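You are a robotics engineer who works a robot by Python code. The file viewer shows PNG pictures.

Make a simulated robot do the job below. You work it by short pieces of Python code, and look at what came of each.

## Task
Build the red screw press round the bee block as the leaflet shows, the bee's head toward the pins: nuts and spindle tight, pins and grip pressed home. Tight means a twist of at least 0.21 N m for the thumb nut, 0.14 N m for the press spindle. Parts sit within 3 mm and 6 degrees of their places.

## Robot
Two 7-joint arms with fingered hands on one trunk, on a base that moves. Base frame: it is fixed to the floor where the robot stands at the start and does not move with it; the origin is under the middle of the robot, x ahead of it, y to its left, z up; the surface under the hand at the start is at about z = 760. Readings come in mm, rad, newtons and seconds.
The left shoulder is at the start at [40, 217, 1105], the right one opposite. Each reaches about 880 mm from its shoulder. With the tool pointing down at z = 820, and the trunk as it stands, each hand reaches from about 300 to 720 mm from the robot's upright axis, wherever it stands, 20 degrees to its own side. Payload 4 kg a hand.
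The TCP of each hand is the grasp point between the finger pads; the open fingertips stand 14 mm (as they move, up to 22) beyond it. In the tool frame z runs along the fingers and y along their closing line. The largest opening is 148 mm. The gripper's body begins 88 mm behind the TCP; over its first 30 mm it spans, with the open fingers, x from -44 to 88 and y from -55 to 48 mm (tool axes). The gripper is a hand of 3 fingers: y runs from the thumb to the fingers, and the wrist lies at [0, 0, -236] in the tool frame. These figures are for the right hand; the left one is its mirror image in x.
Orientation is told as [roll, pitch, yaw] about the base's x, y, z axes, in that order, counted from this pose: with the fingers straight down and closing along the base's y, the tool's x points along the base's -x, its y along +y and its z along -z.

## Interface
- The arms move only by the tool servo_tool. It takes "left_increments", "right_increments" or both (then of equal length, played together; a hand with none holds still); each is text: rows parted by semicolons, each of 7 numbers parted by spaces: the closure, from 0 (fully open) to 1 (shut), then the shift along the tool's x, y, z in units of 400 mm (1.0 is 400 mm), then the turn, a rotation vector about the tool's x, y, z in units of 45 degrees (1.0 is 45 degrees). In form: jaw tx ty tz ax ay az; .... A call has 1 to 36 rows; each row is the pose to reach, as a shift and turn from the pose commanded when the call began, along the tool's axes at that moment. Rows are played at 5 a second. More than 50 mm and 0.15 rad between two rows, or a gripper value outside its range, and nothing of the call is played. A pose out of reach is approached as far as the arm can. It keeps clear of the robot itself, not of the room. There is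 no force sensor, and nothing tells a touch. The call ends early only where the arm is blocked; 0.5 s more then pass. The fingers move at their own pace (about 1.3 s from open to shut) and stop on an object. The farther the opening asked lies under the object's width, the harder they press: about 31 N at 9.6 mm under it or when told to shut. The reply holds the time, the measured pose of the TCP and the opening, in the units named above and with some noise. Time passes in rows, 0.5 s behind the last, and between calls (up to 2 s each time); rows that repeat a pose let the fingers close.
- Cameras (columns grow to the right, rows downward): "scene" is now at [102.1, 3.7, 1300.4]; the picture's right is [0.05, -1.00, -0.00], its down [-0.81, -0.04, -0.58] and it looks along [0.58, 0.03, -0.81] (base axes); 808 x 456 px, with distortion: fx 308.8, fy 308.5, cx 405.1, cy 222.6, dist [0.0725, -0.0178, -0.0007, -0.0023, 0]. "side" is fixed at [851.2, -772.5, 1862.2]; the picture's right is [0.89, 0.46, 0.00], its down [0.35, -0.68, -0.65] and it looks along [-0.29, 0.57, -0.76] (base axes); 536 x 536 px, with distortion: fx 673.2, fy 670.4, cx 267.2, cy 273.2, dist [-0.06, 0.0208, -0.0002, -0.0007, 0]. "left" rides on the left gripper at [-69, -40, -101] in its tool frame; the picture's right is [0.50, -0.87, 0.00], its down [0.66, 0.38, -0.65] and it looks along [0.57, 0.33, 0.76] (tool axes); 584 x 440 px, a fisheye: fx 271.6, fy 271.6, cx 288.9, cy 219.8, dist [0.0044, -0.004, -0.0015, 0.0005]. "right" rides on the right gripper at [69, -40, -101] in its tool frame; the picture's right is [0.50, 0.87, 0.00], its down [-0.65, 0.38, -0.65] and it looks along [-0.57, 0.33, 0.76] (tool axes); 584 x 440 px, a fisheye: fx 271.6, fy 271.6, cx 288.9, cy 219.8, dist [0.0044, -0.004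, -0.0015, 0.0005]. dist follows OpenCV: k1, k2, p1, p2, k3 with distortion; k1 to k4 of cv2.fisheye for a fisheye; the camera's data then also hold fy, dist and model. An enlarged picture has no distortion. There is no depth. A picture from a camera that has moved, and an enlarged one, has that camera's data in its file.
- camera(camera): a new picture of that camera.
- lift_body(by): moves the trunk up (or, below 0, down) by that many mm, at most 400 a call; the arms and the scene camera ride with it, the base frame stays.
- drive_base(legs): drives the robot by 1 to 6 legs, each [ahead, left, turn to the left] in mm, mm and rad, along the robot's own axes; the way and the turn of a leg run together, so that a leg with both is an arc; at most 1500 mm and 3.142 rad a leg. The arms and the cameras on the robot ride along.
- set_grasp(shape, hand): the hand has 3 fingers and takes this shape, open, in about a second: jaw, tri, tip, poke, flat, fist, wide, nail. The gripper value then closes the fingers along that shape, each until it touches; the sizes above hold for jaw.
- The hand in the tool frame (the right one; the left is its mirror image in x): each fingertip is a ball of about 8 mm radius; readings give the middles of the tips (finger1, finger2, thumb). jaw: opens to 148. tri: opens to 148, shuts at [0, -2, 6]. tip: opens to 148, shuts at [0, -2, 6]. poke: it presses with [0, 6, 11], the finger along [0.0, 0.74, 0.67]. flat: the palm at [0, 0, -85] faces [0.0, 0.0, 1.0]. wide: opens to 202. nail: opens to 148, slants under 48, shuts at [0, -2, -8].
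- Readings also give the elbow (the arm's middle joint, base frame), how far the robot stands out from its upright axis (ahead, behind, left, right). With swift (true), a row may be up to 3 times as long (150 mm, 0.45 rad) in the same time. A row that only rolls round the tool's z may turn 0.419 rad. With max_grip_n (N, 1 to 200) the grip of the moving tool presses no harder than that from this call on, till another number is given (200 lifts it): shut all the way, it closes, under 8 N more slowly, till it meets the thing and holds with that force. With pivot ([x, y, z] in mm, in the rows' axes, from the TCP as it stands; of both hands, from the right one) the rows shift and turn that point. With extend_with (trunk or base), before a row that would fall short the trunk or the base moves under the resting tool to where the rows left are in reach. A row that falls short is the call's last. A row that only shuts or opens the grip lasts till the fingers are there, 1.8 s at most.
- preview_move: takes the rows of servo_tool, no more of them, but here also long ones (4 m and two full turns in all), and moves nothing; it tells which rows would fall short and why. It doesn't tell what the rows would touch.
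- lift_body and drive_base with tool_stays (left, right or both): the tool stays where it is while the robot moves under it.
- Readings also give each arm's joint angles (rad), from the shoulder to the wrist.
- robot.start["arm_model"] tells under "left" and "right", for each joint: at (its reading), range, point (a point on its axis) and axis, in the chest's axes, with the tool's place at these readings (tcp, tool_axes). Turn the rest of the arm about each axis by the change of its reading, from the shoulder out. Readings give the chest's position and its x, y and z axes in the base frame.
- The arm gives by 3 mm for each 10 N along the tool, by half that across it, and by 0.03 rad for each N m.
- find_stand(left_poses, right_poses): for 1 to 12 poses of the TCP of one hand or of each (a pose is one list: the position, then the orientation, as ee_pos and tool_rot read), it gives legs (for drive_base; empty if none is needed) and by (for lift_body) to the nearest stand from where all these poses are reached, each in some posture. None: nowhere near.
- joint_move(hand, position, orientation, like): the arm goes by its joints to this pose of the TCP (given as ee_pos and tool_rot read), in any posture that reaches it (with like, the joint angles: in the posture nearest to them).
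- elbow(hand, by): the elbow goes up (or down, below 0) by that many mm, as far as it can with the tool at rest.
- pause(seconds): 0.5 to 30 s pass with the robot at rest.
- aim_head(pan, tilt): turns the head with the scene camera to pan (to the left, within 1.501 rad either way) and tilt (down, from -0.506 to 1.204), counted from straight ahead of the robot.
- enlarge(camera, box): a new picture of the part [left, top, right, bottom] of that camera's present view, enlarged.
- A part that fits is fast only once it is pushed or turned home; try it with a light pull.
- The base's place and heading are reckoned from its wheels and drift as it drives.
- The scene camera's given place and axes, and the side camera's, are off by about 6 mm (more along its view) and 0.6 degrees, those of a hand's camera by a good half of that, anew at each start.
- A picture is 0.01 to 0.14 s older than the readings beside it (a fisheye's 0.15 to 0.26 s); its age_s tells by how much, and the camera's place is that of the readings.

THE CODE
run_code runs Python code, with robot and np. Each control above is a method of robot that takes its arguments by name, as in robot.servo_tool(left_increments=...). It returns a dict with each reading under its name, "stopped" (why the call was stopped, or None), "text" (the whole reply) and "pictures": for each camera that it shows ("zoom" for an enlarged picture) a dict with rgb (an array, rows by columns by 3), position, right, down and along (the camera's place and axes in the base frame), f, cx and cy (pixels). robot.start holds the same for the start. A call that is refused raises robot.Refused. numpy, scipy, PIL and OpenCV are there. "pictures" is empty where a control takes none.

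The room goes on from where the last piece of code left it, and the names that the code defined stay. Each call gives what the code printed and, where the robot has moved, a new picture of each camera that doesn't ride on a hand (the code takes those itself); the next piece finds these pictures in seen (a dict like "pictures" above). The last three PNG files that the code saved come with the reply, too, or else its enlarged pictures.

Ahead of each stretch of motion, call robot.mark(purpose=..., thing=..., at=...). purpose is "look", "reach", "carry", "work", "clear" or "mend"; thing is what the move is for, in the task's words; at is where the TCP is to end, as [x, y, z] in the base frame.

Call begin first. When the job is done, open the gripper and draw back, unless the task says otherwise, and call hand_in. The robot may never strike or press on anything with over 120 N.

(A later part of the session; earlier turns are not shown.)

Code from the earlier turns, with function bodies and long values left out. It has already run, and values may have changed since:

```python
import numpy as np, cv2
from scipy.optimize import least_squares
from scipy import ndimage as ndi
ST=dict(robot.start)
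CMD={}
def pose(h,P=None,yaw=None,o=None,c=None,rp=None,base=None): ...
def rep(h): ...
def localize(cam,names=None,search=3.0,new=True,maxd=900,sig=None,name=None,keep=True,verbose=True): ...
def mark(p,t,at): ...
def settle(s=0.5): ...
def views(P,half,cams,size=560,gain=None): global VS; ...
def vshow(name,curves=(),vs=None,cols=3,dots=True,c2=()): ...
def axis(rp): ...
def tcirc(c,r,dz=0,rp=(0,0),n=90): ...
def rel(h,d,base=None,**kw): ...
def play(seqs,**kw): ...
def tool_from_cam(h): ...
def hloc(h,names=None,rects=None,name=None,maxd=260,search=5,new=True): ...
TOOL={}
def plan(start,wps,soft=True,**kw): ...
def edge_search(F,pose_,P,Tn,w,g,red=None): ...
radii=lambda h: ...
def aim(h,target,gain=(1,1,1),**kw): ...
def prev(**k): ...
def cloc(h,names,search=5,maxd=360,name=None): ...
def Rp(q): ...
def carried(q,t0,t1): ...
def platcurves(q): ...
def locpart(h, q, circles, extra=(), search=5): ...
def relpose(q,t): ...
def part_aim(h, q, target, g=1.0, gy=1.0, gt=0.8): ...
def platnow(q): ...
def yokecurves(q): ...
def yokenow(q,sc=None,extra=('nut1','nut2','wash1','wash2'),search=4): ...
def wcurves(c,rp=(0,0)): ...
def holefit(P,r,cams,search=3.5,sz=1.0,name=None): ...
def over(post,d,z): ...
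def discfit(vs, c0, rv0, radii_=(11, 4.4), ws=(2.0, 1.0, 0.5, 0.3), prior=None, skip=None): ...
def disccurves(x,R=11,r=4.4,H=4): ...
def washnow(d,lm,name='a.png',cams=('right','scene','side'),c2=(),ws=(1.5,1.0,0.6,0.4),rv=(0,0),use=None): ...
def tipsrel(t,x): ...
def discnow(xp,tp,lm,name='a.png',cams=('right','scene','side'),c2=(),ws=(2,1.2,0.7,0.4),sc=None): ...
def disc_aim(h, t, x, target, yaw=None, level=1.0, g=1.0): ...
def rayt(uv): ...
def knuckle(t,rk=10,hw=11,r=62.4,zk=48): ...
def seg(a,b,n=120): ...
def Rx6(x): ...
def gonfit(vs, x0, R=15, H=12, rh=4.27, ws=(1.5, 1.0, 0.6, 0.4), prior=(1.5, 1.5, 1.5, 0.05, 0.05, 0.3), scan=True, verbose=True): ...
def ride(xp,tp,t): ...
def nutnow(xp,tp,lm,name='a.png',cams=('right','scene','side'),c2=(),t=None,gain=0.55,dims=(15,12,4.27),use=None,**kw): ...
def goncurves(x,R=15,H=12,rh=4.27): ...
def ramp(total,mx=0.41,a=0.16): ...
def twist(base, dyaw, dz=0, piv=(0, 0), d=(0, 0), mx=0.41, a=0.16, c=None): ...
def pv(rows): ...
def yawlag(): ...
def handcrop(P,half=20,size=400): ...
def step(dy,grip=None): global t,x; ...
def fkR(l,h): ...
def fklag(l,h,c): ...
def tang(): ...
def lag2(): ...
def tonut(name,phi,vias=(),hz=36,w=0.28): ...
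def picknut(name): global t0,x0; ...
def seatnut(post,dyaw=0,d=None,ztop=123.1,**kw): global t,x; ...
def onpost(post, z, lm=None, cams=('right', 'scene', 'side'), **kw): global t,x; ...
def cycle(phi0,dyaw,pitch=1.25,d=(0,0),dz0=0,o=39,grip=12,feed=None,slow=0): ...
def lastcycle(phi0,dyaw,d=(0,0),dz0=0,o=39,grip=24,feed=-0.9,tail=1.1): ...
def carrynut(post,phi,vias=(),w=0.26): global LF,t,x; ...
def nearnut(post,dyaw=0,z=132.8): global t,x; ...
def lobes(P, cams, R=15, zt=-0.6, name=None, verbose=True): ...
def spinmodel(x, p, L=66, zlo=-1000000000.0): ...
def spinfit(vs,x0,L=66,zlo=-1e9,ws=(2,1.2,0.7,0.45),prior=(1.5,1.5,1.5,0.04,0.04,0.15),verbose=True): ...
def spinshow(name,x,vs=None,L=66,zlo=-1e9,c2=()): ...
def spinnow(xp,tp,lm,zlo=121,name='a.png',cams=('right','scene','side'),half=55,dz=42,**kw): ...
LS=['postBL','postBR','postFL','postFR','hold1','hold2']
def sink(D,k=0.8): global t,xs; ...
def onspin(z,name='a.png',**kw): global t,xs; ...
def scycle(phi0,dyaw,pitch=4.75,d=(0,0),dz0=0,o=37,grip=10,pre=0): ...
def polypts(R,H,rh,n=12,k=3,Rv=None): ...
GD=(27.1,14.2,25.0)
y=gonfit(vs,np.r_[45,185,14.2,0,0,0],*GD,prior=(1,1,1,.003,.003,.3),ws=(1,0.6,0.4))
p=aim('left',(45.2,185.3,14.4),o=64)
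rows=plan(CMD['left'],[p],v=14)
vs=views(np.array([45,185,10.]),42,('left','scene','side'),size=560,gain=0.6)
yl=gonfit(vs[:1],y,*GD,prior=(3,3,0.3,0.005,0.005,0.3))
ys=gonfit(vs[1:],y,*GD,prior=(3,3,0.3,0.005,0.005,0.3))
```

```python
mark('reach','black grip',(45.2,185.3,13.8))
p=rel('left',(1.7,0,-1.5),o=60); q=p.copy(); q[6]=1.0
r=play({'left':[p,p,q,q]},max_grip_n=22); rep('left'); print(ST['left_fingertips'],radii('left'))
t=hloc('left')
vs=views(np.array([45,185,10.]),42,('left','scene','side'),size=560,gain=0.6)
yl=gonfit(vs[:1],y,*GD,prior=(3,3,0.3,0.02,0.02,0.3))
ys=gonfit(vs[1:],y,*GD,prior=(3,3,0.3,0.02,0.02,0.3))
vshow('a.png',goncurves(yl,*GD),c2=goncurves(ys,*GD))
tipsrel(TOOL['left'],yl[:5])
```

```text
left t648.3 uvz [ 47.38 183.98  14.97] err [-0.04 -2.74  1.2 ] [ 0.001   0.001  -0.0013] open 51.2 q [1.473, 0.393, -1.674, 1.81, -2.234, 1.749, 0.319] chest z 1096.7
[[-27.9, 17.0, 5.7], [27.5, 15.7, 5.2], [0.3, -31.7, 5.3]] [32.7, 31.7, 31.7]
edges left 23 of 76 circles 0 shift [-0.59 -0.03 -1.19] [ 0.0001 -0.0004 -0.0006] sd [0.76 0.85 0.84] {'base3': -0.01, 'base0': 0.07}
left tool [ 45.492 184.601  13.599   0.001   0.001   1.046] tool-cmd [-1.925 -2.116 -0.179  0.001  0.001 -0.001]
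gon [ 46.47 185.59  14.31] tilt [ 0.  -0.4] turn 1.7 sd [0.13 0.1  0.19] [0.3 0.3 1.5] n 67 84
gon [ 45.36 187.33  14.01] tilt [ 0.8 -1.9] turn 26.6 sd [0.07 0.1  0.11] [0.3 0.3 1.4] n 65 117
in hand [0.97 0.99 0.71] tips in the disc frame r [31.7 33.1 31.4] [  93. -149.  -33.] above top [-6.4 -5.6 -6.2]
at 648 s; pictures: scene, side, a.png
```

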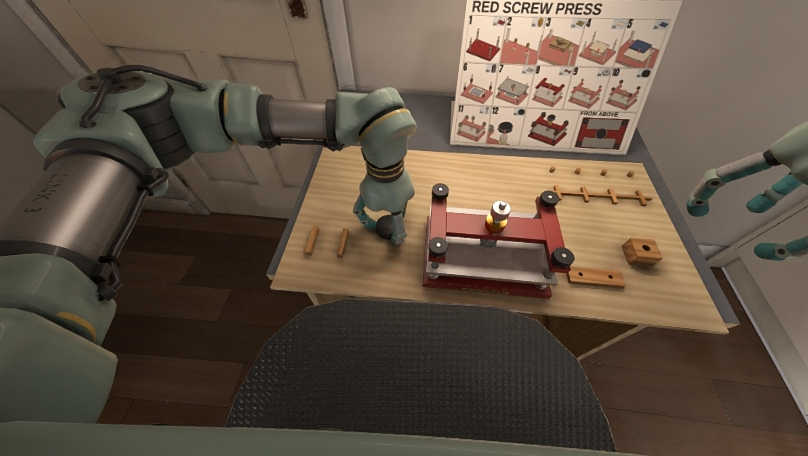

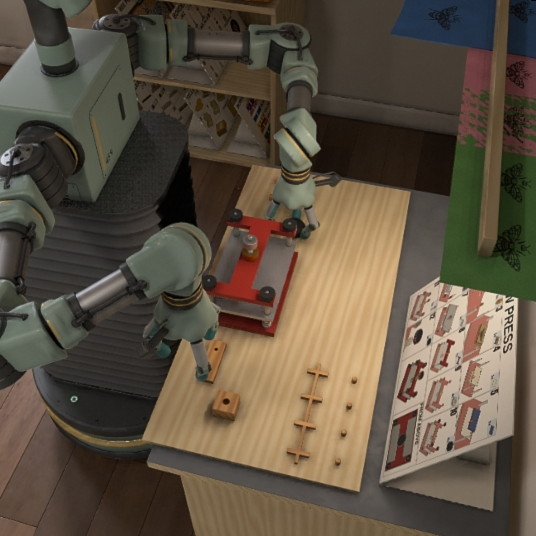

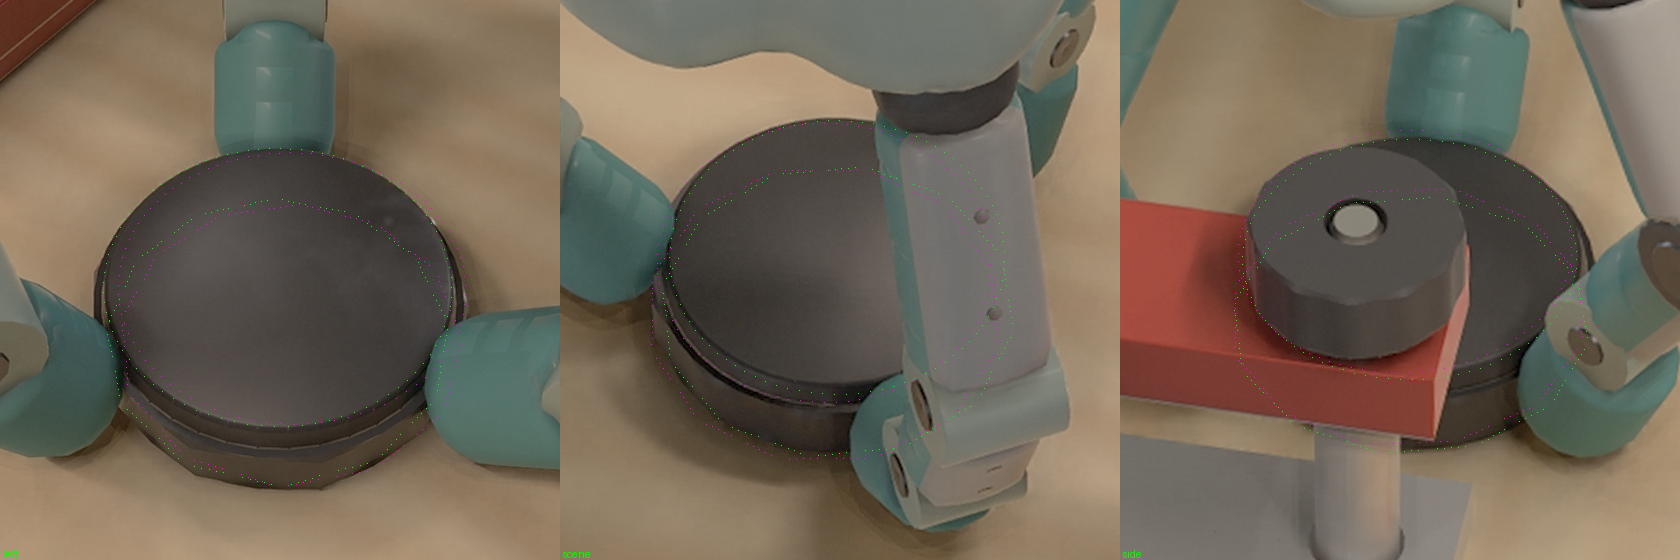

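```python
tp=TOOL['left'].copy(); xp=yl.copy()
mark('carry','black grip',(45,185,70))
b=CMD['left'].copy(); rows=[]
for dz in (1.5,4,9,18,30,42,50,54,55):
    p=b.copy(); p[2]+=dz; rows.append(p)
r=play({'left':rows}); rep('left'); print(ST['left_fingertips'],radii('left'))
settle(0.5)
t=hloc('left')
X=ride(xp,tp,t); print(X.round(2))
vs=views(X[:3]-[0,0,5],42,('left','scene','side'),size=560,gain=0.6)
x=gonfit(vs,X,*GD,prior=(2,2,2,0.05,0.05,0.3))
vshow('a.png',goncurves(x,*GD))
tipsrel(TOOL['left'],x[:5])
```

```text
left t650.5 uvz [ 47.14 185.58  70.77] err [-0.28 -1.14  2.  ] [ 0.001   0.001  -0.0013] open 51.2 q [1.576, 0.401, -1.635, 1.833, -2.157, 1.82, 0.29] chest z 1096.7
[[-28.8, 15.8, 4.3], [25.9, 15.5, 5.0], [0.3, -31.7, 5.3]] [32.8, 30.2, 31.7]
edges left 21 of 57 circles 0 shift [ 0.49 -0.97  0.58] [-0.0004  0.0001  0.0004] sd [0.83 1.4  1.77] {'base3': 0.04}
left tool [ 46.126 185.341  69.718   0.001   0.002   1.047] tool-cmd [-1.291 -1.376  0.94   0.001  0.002 -0.001]
[ 47.1  186.33  70.43   0.    -0.01   0.03]
gon [ 47.4  186.58  70.54] tilt [-0.2 -0.4] turn 25.3 sd [0.05 0.05 0.06] [0.2 0.2 1. ] n 125 207
in hand [1.27 1.24 0.82] tips in the disc frame r [31.6 31.9 31.2] [  91. -150.  -34.] above top [-5.1 -5.6 -6.4]
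at 651 s; pictures: scene, side, a.png
```

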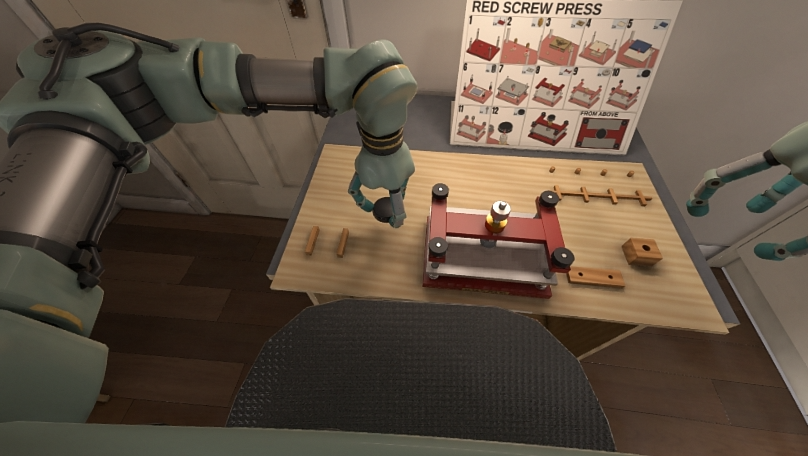

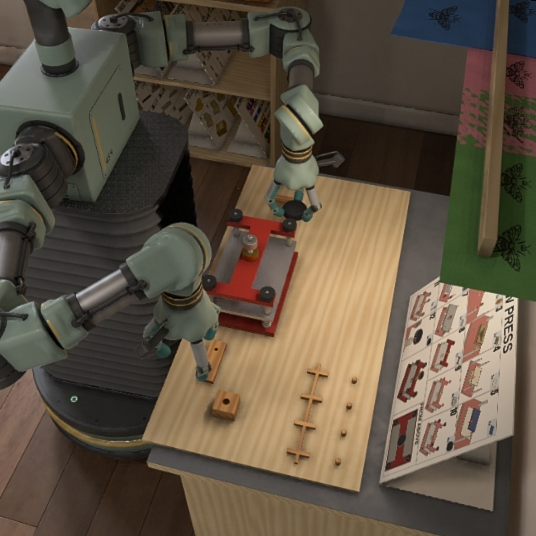

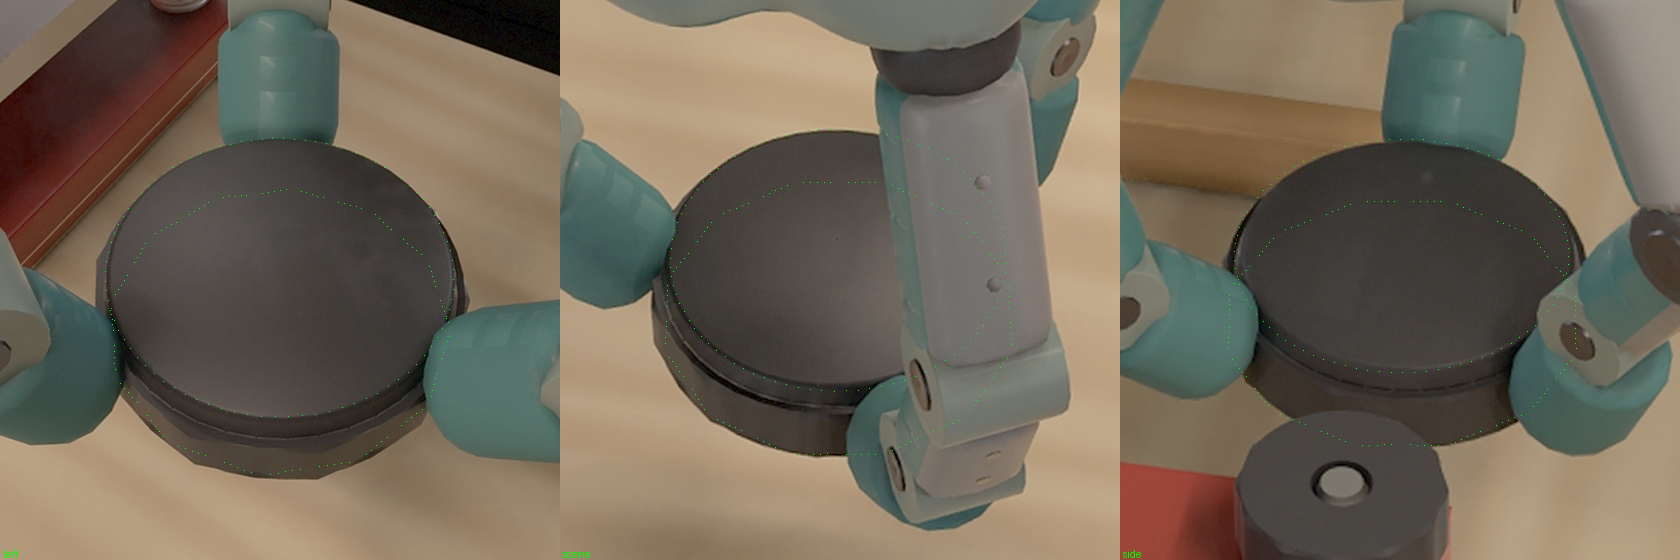

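```python
tp=t.copy(); xp=x.copy()
a=robot.enlarge(camera='scene',box=[484,104,572,154]); b=robot.enlarge(camera='scene',box=[560,104,640,154])
pa=pose('left',(46,170,160)); pb=pose('left',(25,95,192)); pc=pose('left',(-0.55,0.45,186)); 
pc[:2]+=CMD['left'][:2]-x[:2]
rows=plan(CMD['left'],[pa,pb,pc],v=38)
for r_ in rows: print(r_.round(1))
prev(left=rows)
```

```text
[ 47.2 184.4  81.3   0.    0.    1.    1. ]
[ 46.8 179.8 106.5   0.    0.    1.    1. ]
[ 45.6 171.  142.9   0.    0.    1.    1. ]
[ 39.3 146.3 169.6   0.    0.    1.    1. ]
[ 30.  112.7 183.7   0.    0.    1.    1. ]
[ 20.2  77.1 190.    0.    0.    1.    1. ]
[ 11.   43.2 188.7   0.    0.    1.    1. ]
[  4.5  19.1 187.2   0.    0.    1.    1. ]
[  0.6   4.9 186.3   0.    0.    1.    1. ]
[ -0.5   0.8 186.    0.    0.    1.    1. ]
[ -0.5   0.6 186.    0.    0.    1.    1. ]
rows {'left': 11} ok
at 651 s; pictures: scene, side, 5535_zoom.png, 5536_zoom.png
```

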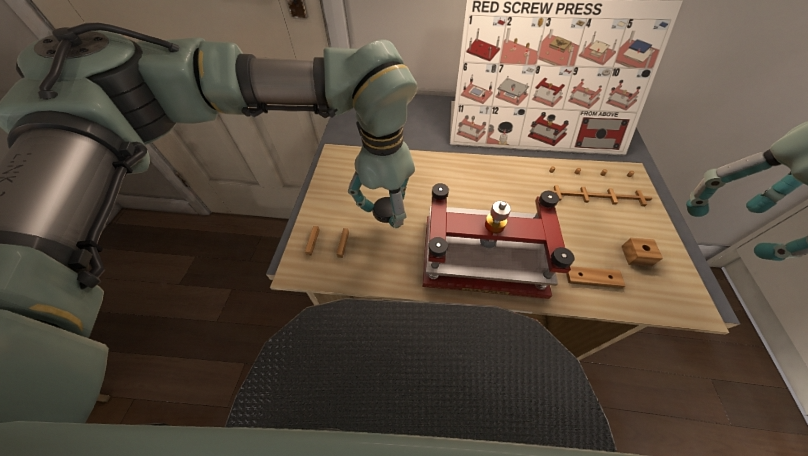

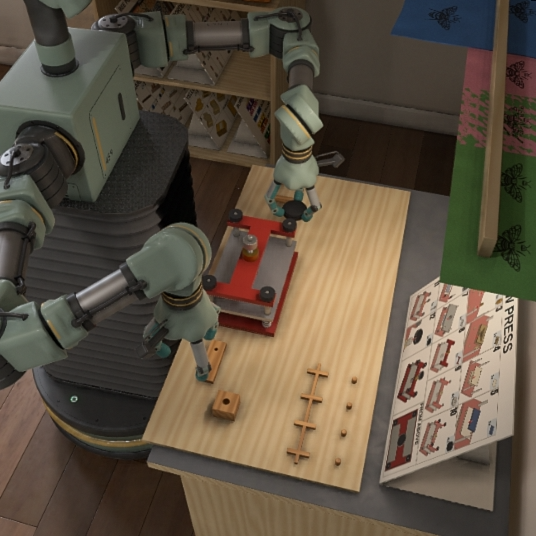

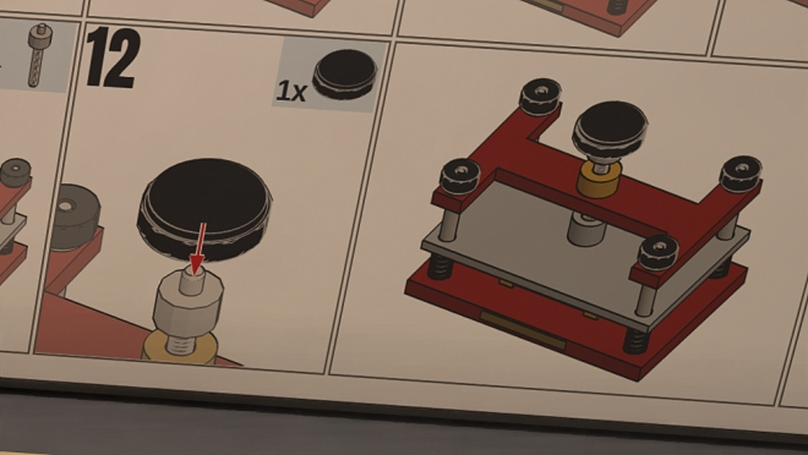

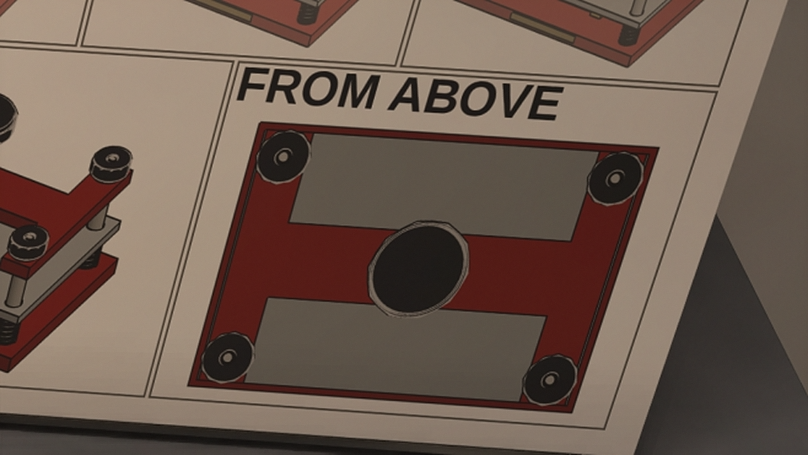

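```python
mark('carry','black grip',(-0.55,0.45,186))
r=play({'left':rows}); rep('left'); print(ST['left_fingertips'],radii('left'))
settle(0.5)
POSTS=['postBL','postBR','postFL','postFR']
print(LS)
t=cloc('left',LS); localize('scene',LS,verbose=True)
X=ride(xp,tp,t); print(X.round(2))
vs=views(X[:3]-[0,0,10],45,('left','scene','side'),size=560,gain=0.6)
x=gonfit(vs,X,*GD,prior=(2,2,2,0.05,0.05,0.3))
vshow('a.png',goncurves(x,*GD),c2=[tcirc(np.array([-0.55,0.45,160.1]),4,0),tcirc(np.array([-0.55,0.45,150.1]),5,0)])
tipsrel(TOOL['left'],x[:5])
```

```text
left t653.4 uvz [ -1.25  -0.39 189.47] err [-0.72 -0.98  3.47] [ 0.001   0.     -0.0013] open 51.2 q [1.777, -0.084, -1.496, 1.562, -2.026, 1.991, 0.431] chest z 1098.4
[[-28.8, 15.8, 4.3], [25.9, 15.5, 5.0], [0.3, -31.7, 5.3]] [32.8, 30.2, 31.7]
['postBL', 'postBR', 'postFL', 'postFR', 'hold1', 'hold2']
left circles ['postBR', 'postFR', 'hold1'] tool [ -8.119   2.433 186.406  -0.043   0.004   1.076] tool-cmd [-7.589  1.845  0.406 -0.043  0.004  0.029]
loc scene 5 shift [ 0.09 -0.2   0.06] [-0.0001  0.0003  0.0002] res 0.02 ['postBL', 'postFL', 'postFR', 'hold1', 'hold2']
[ -6.92   3.73 187.25  -0.03  -0.05   0.47]
gon [ -6.4    3.86 187.5 ] tilt [-1.7 -2.7] turn 24.3 sd [0.07 0.07 0.08] [0.3 0.3 1.1] n 81 129
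in hand [1.72 1.43 1.09] tips in the disc frame r [31.5 32.4 30.8] [  94. -149.  -33.] above top [-5.1 -5.9 -6.7]
at 654 s; pictures: scene, side, a.png
```

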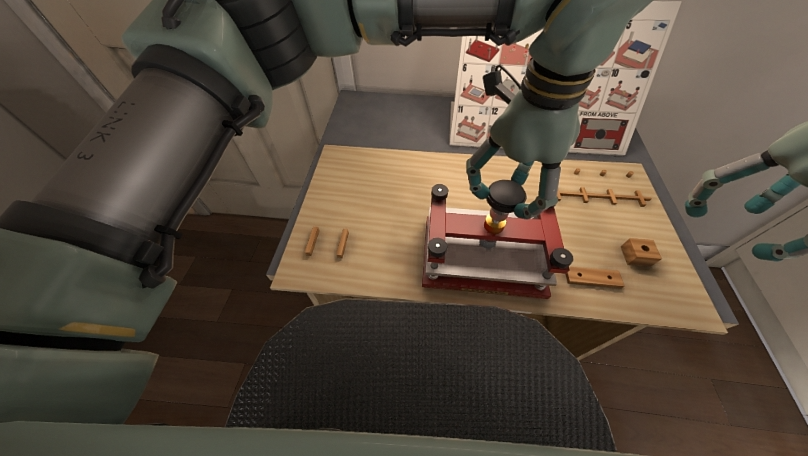

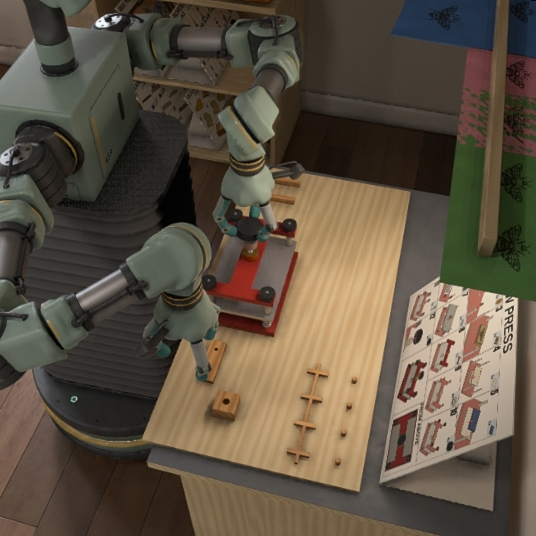

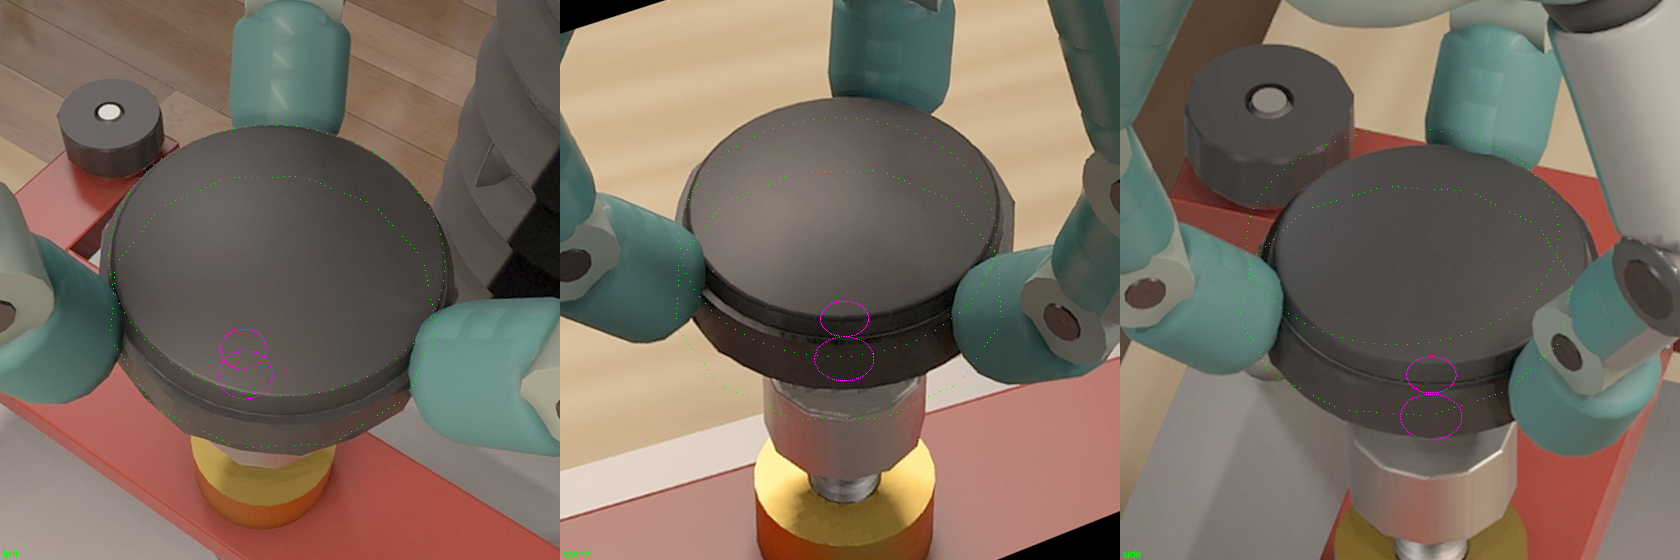

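```python
F=localize('left',POSTS,search=5,maxd=360,verbose=True,keep=False,name='b.png'); m=tool_from_cam('left'); print(m.round(3),(m-CMD['left'][:6]).round(3))
X=np.r_[-0.55,0.45,188.,0,0,0.45]
vs=views(X[:3]-[0,0,10],45,('left','scene','side'),size=560,gain=0.6)
x=gonfit(vs[1:],X,*GD,ws=(2.5,1.5,1.0,0.6,0.4),prior=(3,3,3,0.03,0.03,0.3))
xl=gonfit(vs[:1],ride(xp,tp,m),*GD,prior=(2,2,2,0.02,0.02,0.3))
vshow('a.png',goncurves(x,*GD),c2=goncurves(xl,*GD))
```

```text
loc left 2 shift [-0.83  0.17 -1.44] [ 0.0004 -0.     -0.0002] res 0.00 ['postBR', 'postFR']
[ -2.708  -0.611 186.502   0.001   0.003   1.046] [-2.177 -1.199  0.502  0.001  0.003 -0.002]
gon [ -0.54   0.64 187.69] tilt [-0.5  1.3] turn 22.3 sd [0.06 0.06 0.06] [0.2 0.2 1.5] n 108 145
gon [ -0.71   1.11 188.04] tilt [-0.7 -1.1] turn 6.1 sd [0.18 0.12 0.3 ] [0.4 0.4 1.6] n 59 79
at 654 s; pictures: b.png, a.png
```

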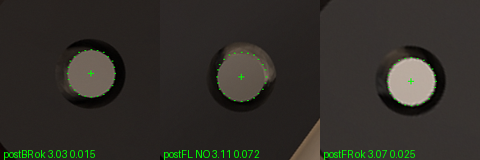

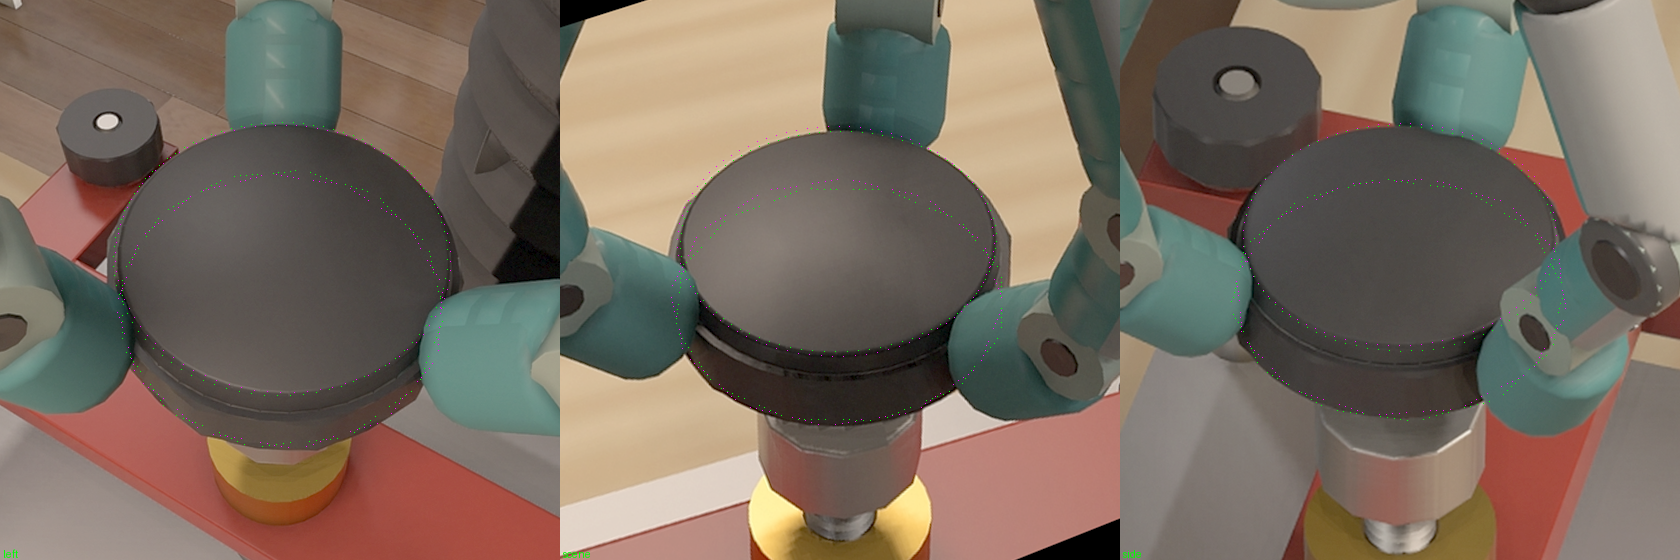

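```python
TOOL['left']=m.copy(); t=m.copy()
vs=views(np.array([-0.55,0.45,180.]),33,('left','scene','side'),size=800,gain=0.6)
vshow('a.png',[],cols=2)
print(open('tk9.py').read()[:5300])
```

```text
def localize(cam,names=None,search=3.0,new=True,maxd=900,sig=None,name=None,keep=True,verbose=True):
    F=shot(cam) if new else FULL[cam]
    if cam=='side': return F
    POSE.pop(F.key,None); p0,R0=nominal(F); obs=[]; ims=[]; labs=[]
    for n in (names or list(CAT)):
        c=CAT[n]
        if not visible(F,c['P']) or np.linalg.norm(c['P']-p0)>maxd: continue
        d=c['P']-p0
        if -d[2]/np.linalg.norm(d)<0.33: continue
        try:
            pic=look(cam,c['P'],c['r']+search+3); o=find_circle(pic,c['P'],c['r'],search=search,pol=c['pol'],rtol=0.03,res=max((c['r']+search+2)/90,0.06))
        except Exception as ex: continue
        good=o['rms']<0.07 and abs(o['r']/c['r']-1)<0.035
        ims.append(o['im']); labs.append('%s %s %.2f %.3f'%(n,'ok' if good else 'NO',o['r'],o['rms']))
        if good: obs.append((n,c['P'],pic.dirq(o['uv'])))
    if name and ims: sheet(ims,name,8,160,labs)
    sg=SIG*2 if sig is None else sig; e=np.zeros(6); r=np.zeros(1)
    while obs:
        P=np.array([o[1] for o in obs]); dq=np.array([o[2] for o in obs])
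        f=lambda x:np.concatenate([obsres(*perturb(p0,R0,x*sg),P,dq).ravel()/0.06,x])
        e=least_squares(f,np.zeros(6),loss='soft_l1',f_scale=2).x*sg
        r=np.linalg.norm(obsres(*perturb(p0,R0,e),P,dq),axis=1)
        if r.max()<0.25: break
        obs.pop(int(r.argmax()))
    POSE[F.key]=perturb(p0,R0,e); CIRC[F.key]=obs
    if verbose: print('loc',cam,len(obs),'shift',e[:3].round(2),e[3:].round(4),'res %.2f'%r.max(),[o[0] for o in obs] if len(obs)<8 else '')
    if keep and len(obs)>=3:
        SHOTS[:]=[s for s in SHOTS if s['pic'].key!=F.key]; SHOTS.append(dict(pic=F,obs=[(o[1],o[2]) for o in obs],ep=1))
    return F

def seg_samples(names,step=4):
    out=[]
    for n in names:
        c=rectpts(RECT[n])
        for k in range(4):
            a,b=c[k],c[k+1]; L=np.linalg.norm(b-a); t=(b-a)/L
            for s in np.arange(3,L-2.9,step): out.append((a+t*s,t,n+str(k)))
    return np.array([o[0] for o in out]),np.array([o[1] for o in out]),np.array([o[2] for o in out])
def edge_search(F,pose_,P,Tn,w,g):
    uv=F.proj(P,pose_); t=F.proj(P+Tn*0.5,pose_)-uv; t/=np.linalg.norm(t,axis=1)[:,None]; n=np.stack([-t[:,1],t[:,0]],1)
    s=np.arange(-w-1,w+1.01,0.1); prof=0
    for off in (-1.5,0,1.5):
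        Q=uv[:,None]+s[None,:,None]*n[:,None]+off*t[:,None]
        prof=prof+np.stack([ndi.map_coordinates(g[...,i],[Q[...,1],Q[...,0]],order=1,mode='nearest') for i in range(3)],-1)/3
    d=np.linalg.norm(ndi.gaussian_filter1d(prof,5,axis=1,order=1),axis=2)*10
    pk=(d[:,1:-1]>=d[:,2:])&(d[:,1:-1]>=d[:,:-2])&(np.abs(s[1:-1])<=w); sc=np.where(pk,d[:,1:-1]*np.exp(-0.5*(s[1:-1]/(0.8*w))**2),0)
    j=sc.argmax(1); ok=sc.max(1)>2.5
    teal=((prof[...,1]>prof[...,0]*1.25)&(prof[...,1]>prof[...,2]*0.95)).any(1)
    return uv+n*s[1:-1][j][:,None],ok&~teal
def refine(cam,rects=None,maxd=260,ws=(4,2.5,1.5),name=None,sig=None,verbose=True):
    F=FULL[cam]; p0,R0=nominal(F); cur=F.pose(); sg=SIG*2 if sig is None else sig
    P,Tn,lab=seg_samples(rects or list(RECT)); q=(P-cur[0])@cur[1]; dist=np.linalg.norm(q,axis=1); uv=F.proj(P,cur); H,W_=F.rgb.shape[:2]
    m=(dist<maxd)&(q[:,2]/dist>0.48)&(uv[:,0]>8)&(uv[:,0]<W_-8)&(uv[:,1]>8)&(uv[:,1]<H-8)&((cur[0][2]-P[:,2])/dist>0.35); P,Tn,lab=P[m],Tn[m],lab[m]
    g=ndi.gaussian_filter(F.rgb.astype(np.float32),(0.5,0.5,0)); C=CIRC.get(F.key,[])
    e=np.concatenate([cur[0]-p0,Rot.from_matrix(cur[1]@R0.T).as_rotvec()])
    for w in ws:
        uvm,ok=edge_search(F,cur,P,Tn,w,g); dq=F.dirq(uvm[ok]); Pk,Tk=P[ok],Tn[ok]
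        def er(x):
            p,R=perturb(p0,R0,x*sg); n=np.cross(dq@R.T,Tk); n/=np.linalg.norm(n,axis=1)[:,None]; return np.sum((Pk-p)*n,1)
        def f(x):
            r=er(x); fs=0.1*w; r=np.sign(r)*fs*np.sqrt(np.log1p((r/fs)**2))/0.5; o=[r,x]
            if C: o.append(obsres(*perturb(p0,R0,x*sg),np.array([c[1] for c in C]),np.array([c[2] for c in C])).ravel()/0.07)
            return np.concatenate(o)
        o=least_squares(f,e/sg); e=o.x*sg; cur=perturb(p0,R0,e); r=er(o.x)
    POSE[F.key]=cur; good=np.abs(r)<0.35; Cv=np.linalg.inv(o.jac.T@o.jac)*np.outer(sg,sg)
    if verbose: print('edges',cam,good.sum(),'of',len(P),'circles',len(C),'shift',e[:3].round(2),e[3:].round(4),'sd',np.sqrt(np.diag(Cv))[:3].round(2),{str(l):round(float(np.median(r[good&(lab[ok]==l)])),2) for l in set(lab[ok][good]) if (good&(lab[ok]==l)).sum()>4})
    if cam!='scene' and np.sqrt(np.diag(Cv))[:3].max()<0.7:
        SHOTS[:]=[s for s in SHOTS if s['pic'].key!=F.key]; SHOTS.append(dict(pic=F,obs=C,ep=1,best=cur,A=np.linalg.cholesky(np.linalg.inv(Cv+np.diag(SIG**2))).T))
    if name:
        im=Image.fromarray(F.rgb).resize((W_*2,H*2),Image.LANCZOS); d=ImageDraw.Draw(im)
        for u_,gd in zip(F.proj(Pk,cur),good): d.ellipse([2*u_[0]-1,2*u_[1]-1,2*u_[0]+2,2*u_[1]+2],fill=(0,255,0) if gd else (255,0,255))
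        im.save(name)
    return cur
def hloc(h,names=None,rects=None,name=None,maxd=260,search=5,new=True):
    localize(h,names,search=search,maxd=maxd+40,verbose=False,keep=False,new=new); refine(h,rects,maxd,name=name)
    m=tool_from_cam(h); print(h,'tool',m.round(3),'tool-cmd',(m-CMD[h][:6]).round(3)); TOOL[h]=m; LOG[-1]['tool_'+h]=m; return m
at 654 s; pictures: a.png
```

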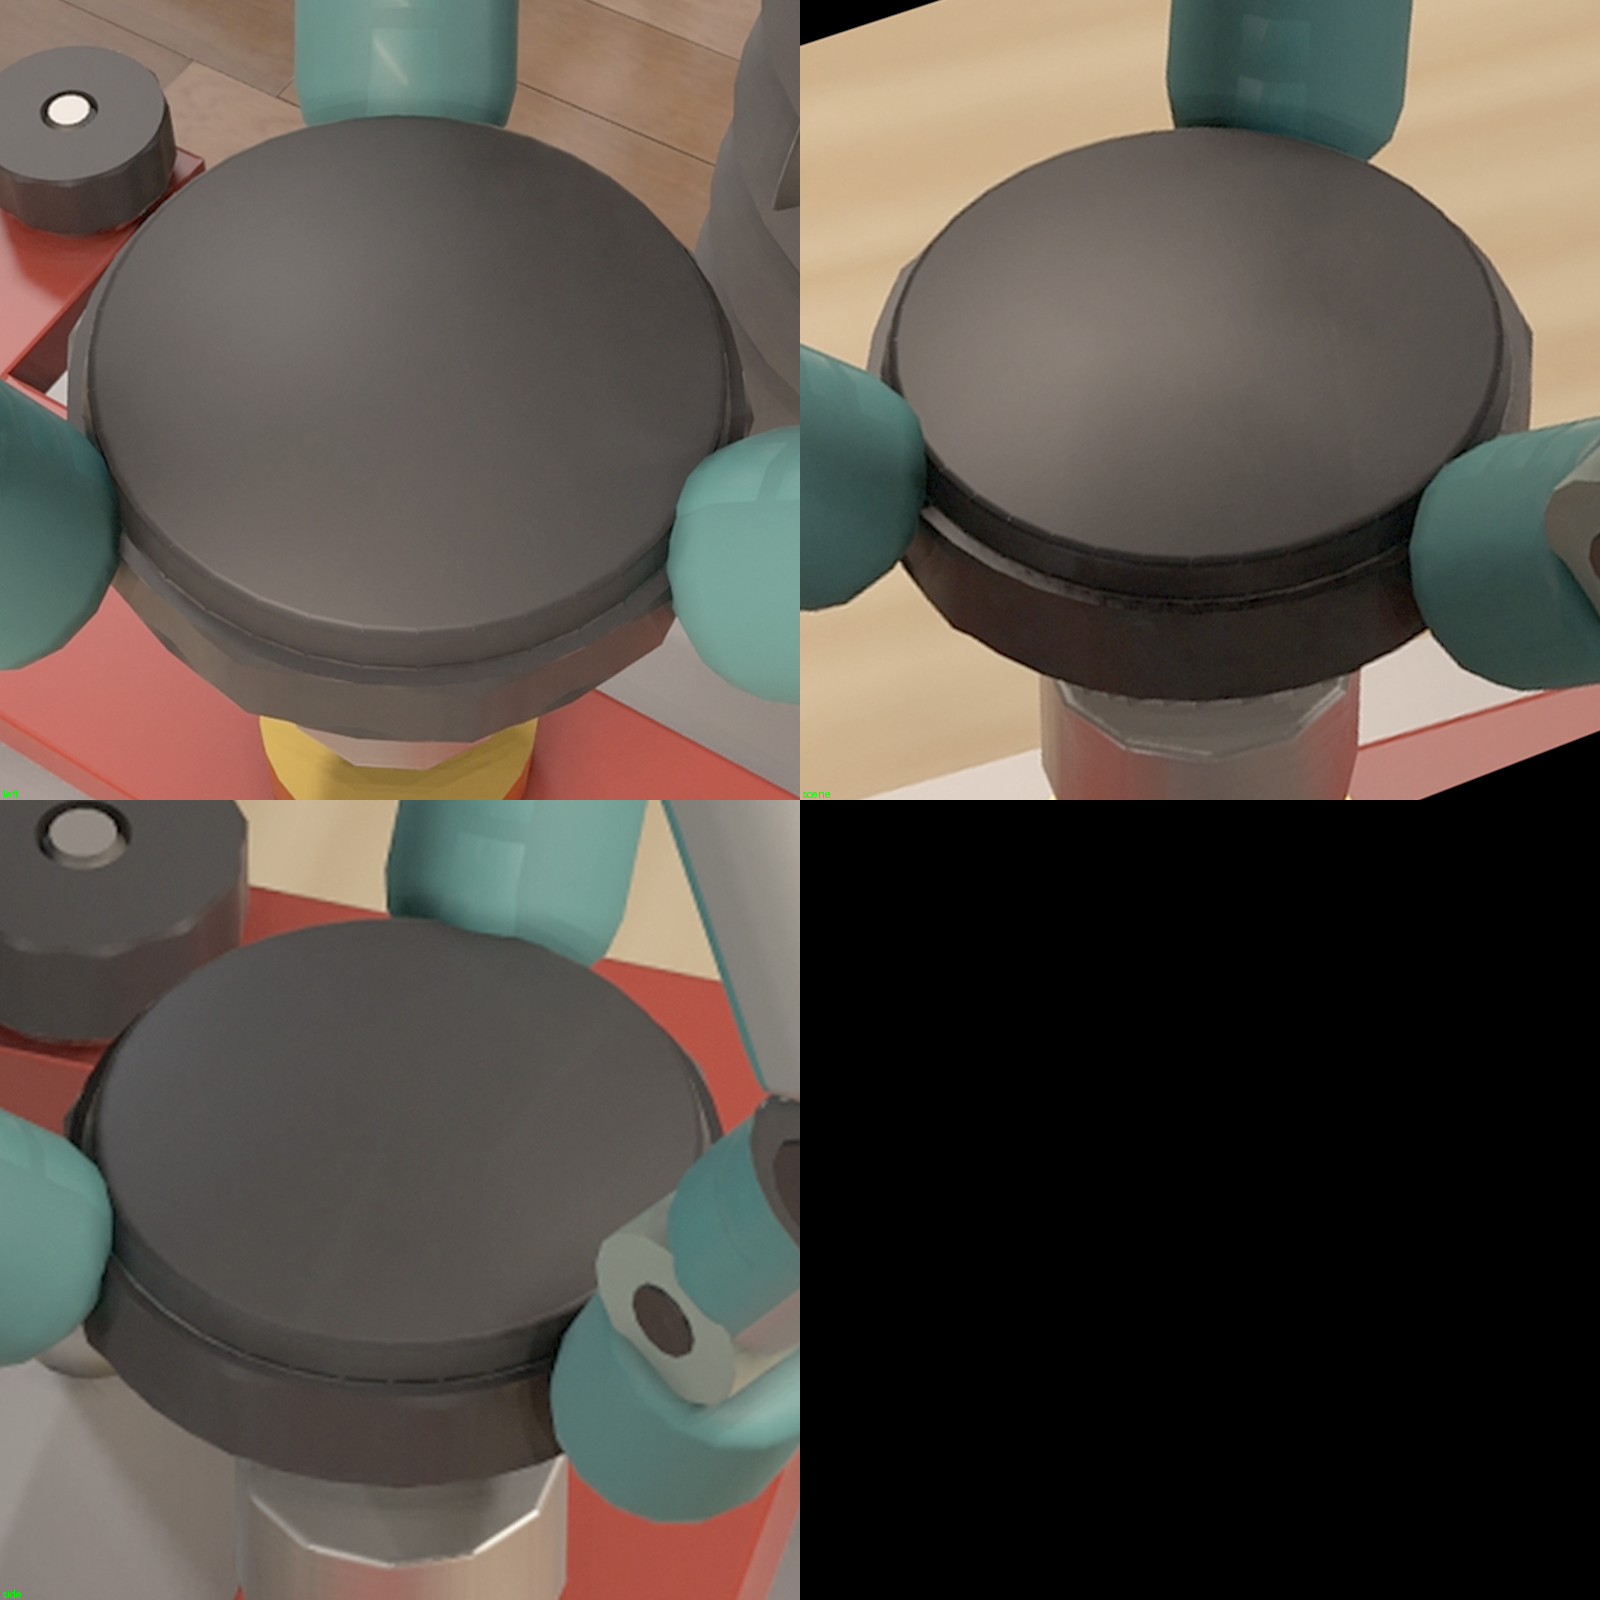

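```python
src='''
def capfit(vs,x0,r0=24.6,ws=(1.2,0.8,0.5,0.35),prior=(3,3,3,0.05,0.05,0.5),verbose=True):
    x=np.r_[x0[:5],r0].astype(float); xi=x.copy(); pr=np.array(prior,float); ang=np.linspace(0,2*np.pi,120,endpoint=False)
    U=np.stack([np.cos(ang),np.sin(ang),0*ang],1); Tn=np.stack([-np.sin(ang),np.cos(ang),0*ang],1)
    gs=[ndi.gaussian_filter(v.rgb.astype(np.float32),(1.5,1.5,0))*2.5 for v in vs]
    for w in ws:
        R=axis(x[3:5]); data=[]
        for v,g in zip(vs,gs):
            ps=v.pose(); ppm=v.f/np.linalg.norm(x[:3]-ps[0]); P=x[:3]+x[5]*U@R.T
            uvm,ok=edge_search(v,ps,P,Tn@R.T,w*ppm,g); data.append((ps[0],v.ray(uvm[ok])[1],ok))
        def er(x):
            n=axis(x[3:5])[:,2]; out=[]
            for p,d,ok in data:
                X=p+d*(((x[:3]-p)@n)/(d@n))[:,None]; out.append(np.linalg.norm(X-x[:3],axis=1)-x[5])
            return np.concatenate(out)
        fs=0.25*w; x=least_squares(lambda x:np.r_[(lambda r:np.sign(r)*fs*np.sqrt(np.log1p((r/fs)**2))/0.3)(er(x)),(x-xi)/pr],x).x
    r=er(x)
    if verbose: print('cap',x[:3].round(2),'tilt',np.degrees(x[3:5]).round(1),'r %.2f'%x[5],'n',(np.abs(r)<0.2).sum(),len(r))
    return x
capc=lambda c:[tcirc(c[:3],c[5],0,c[3:5])]
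'''
open('tk20.py','w').write(src); exec(src)
X=np.r_[-0.6,0.5,187.5,0,0]
c=capfit(vs,X); c2=capfit(vs[1:],X)
for v in vs: capfit([v],c,r0=c[5],prior=(3,3,0.01,0.001,0.001,0.5))
vshow('a.png',capc(c),c2=capc(c2)+[tcirc(np.array([-0.55,0.45,150.1]),13.5,0),tcirc(np.array([-0.55,0.45,119]),15,0)],cols=2)
```

```text
cap [ -0.68   0.93 187.99] tilt [-1.2  0.7] r 24.63 n 240 282
cap [ -0.71   0.91 188.02] tilt [-1.2  0.8] r 24.64 n 155 182
cap [ -0.59   0.94 187.99] tilt [-1.2  0.7] r 24.60 n 91 99
cap [ -0.73   0.79 187.99] tilt [-1.2  0.7] r 24.64 n 74 96
cap [ -0.67   0.97 187.99] tilt [-1.2  0.7] r 24.68 n 78 89
at 654 s; pictures: a.png
```

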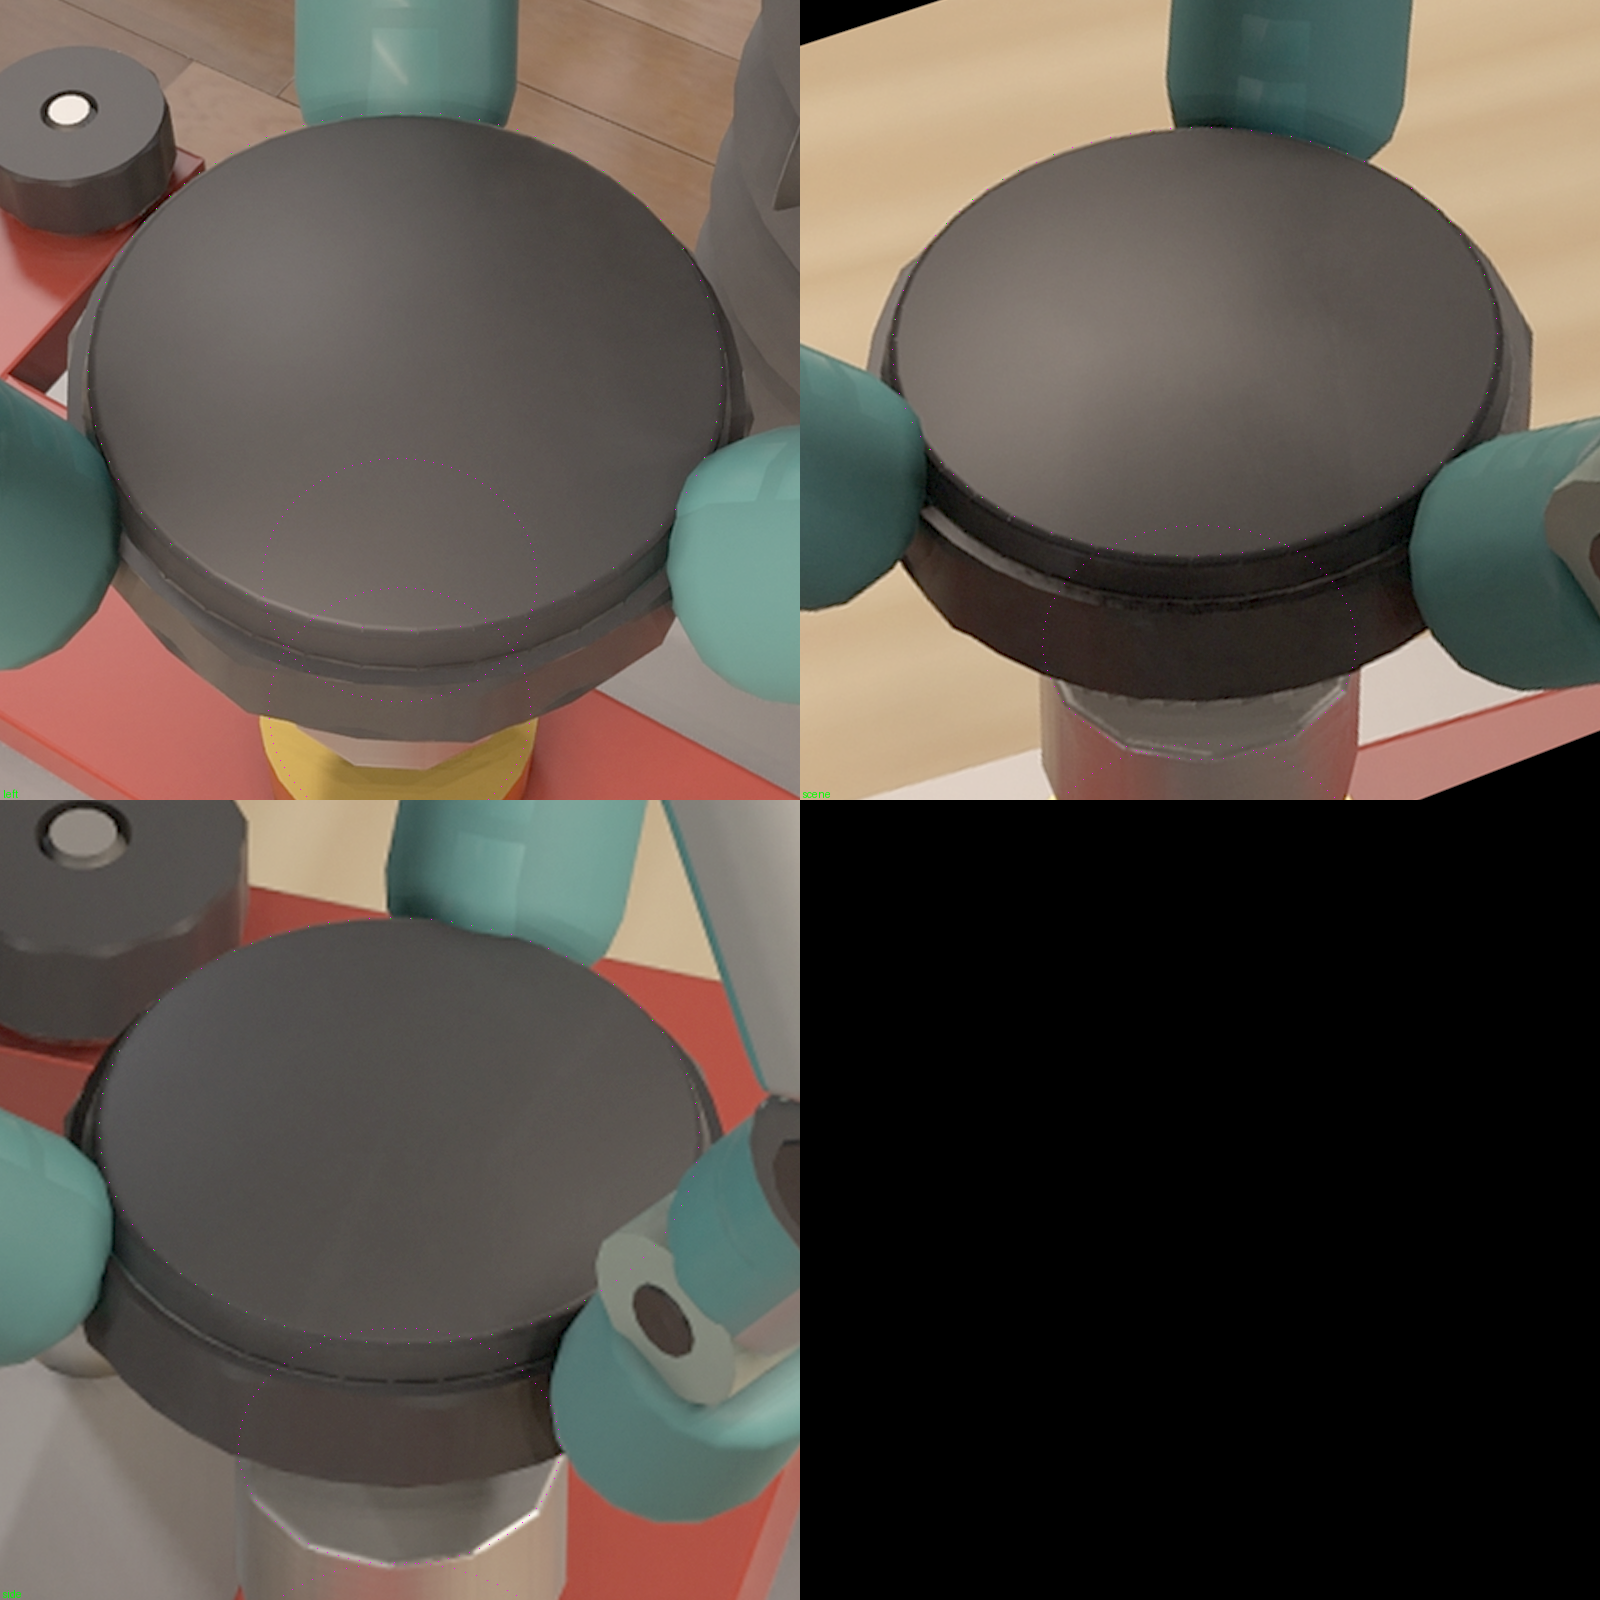

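```python
AX=np.array([-0.55,0.45])
mark('carry','black grip',(-2.5,-1,174.5))
p=disc_aim('left',t,c[:5],(AX[0],AX[1],176.0),level=0.9)
print(p.round(3))
rows=plan(CMD['left'],[p],v=7)
r=play({'left':rows}); rep('left'); print(ST['left_fingertips'],radii('left'))
settle(0.5)
def capnow(X,name='a.png',half=36):
    t=cloc('left',POSTS); localize('scene',LS,verbose=True)
    vs=views(np.array(X[:3])-[0,0,8],half,('left','scene','side'),size=640,gain=0.6)
    c=capfit(vs,X,ws=(2,1.2,0.8,0.5,0.35)); c2=capfit(vs[1:],c)
    b=c[:3]-14.2*axis(c[3:5])[:,2]; print('bottom centre',b.round(2),'off axis',(b[:2]-AX).round(2))
    vshow(name,capc(c),c2=[tcirc(np.array([-0.55,0.45,150.1]),13.5,0)]); tipsrel(t,c[:5]); return t,c
t,c=capnow(np.r_[AX,176.0,0,0])
```

```text
[ -0.385   0.132 173.964  -0.001  -0.021   1.047   1.   ]
left t655.5 uvz [ -0.47  -0.98 174.67] err [-0.08 -1.12  0.71] [ 0.0005 -0.0047  0.0007] open 51.0 q [1.765, -0.094, -1.524, 1.567, -2.046, 1.981, 0.447] chest z 1098.4
[[-28.8, 15.8, 4.3], [25.9, 15.5, 5.0], [0.3, -31.7, 5.3]] [32.8, 30.2, 31.7]
left circles ['postBR', 'postFL', 'postFR'] tool [ -1.314  -0.971 173.383   0.001  -0.025   1.047] tool-cmd [-0.929 -1.103 -0.581  0.002 -0.004 -0.001]
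loc scene 5 shift [ 0.06 -0.21  0.04] [-0.0001  0.0002  0.0002] res 0.02 ['postBL', 'postFL', 'postFR', 'hold1', 'hold2']
cap [  0.46   0.57 174.56] tilt [-0.1 -0.3] r 24.64 n 224 275
cap [  0.39   0.56 174.59] tilt [-0.1 -0.2] r 24.68 n 143 180
bottom centre [  0.54   0.55 160.36] off axis [1.09 0.1 ]
in hand [1.78 1.54 1.17] tips in the disc frame r [31.4 32.4 31. ] [  92. -150.  -34.] above top [-4.7 -6.7 -6.7]
at 656 s; pictures: scene, side, a.png
```

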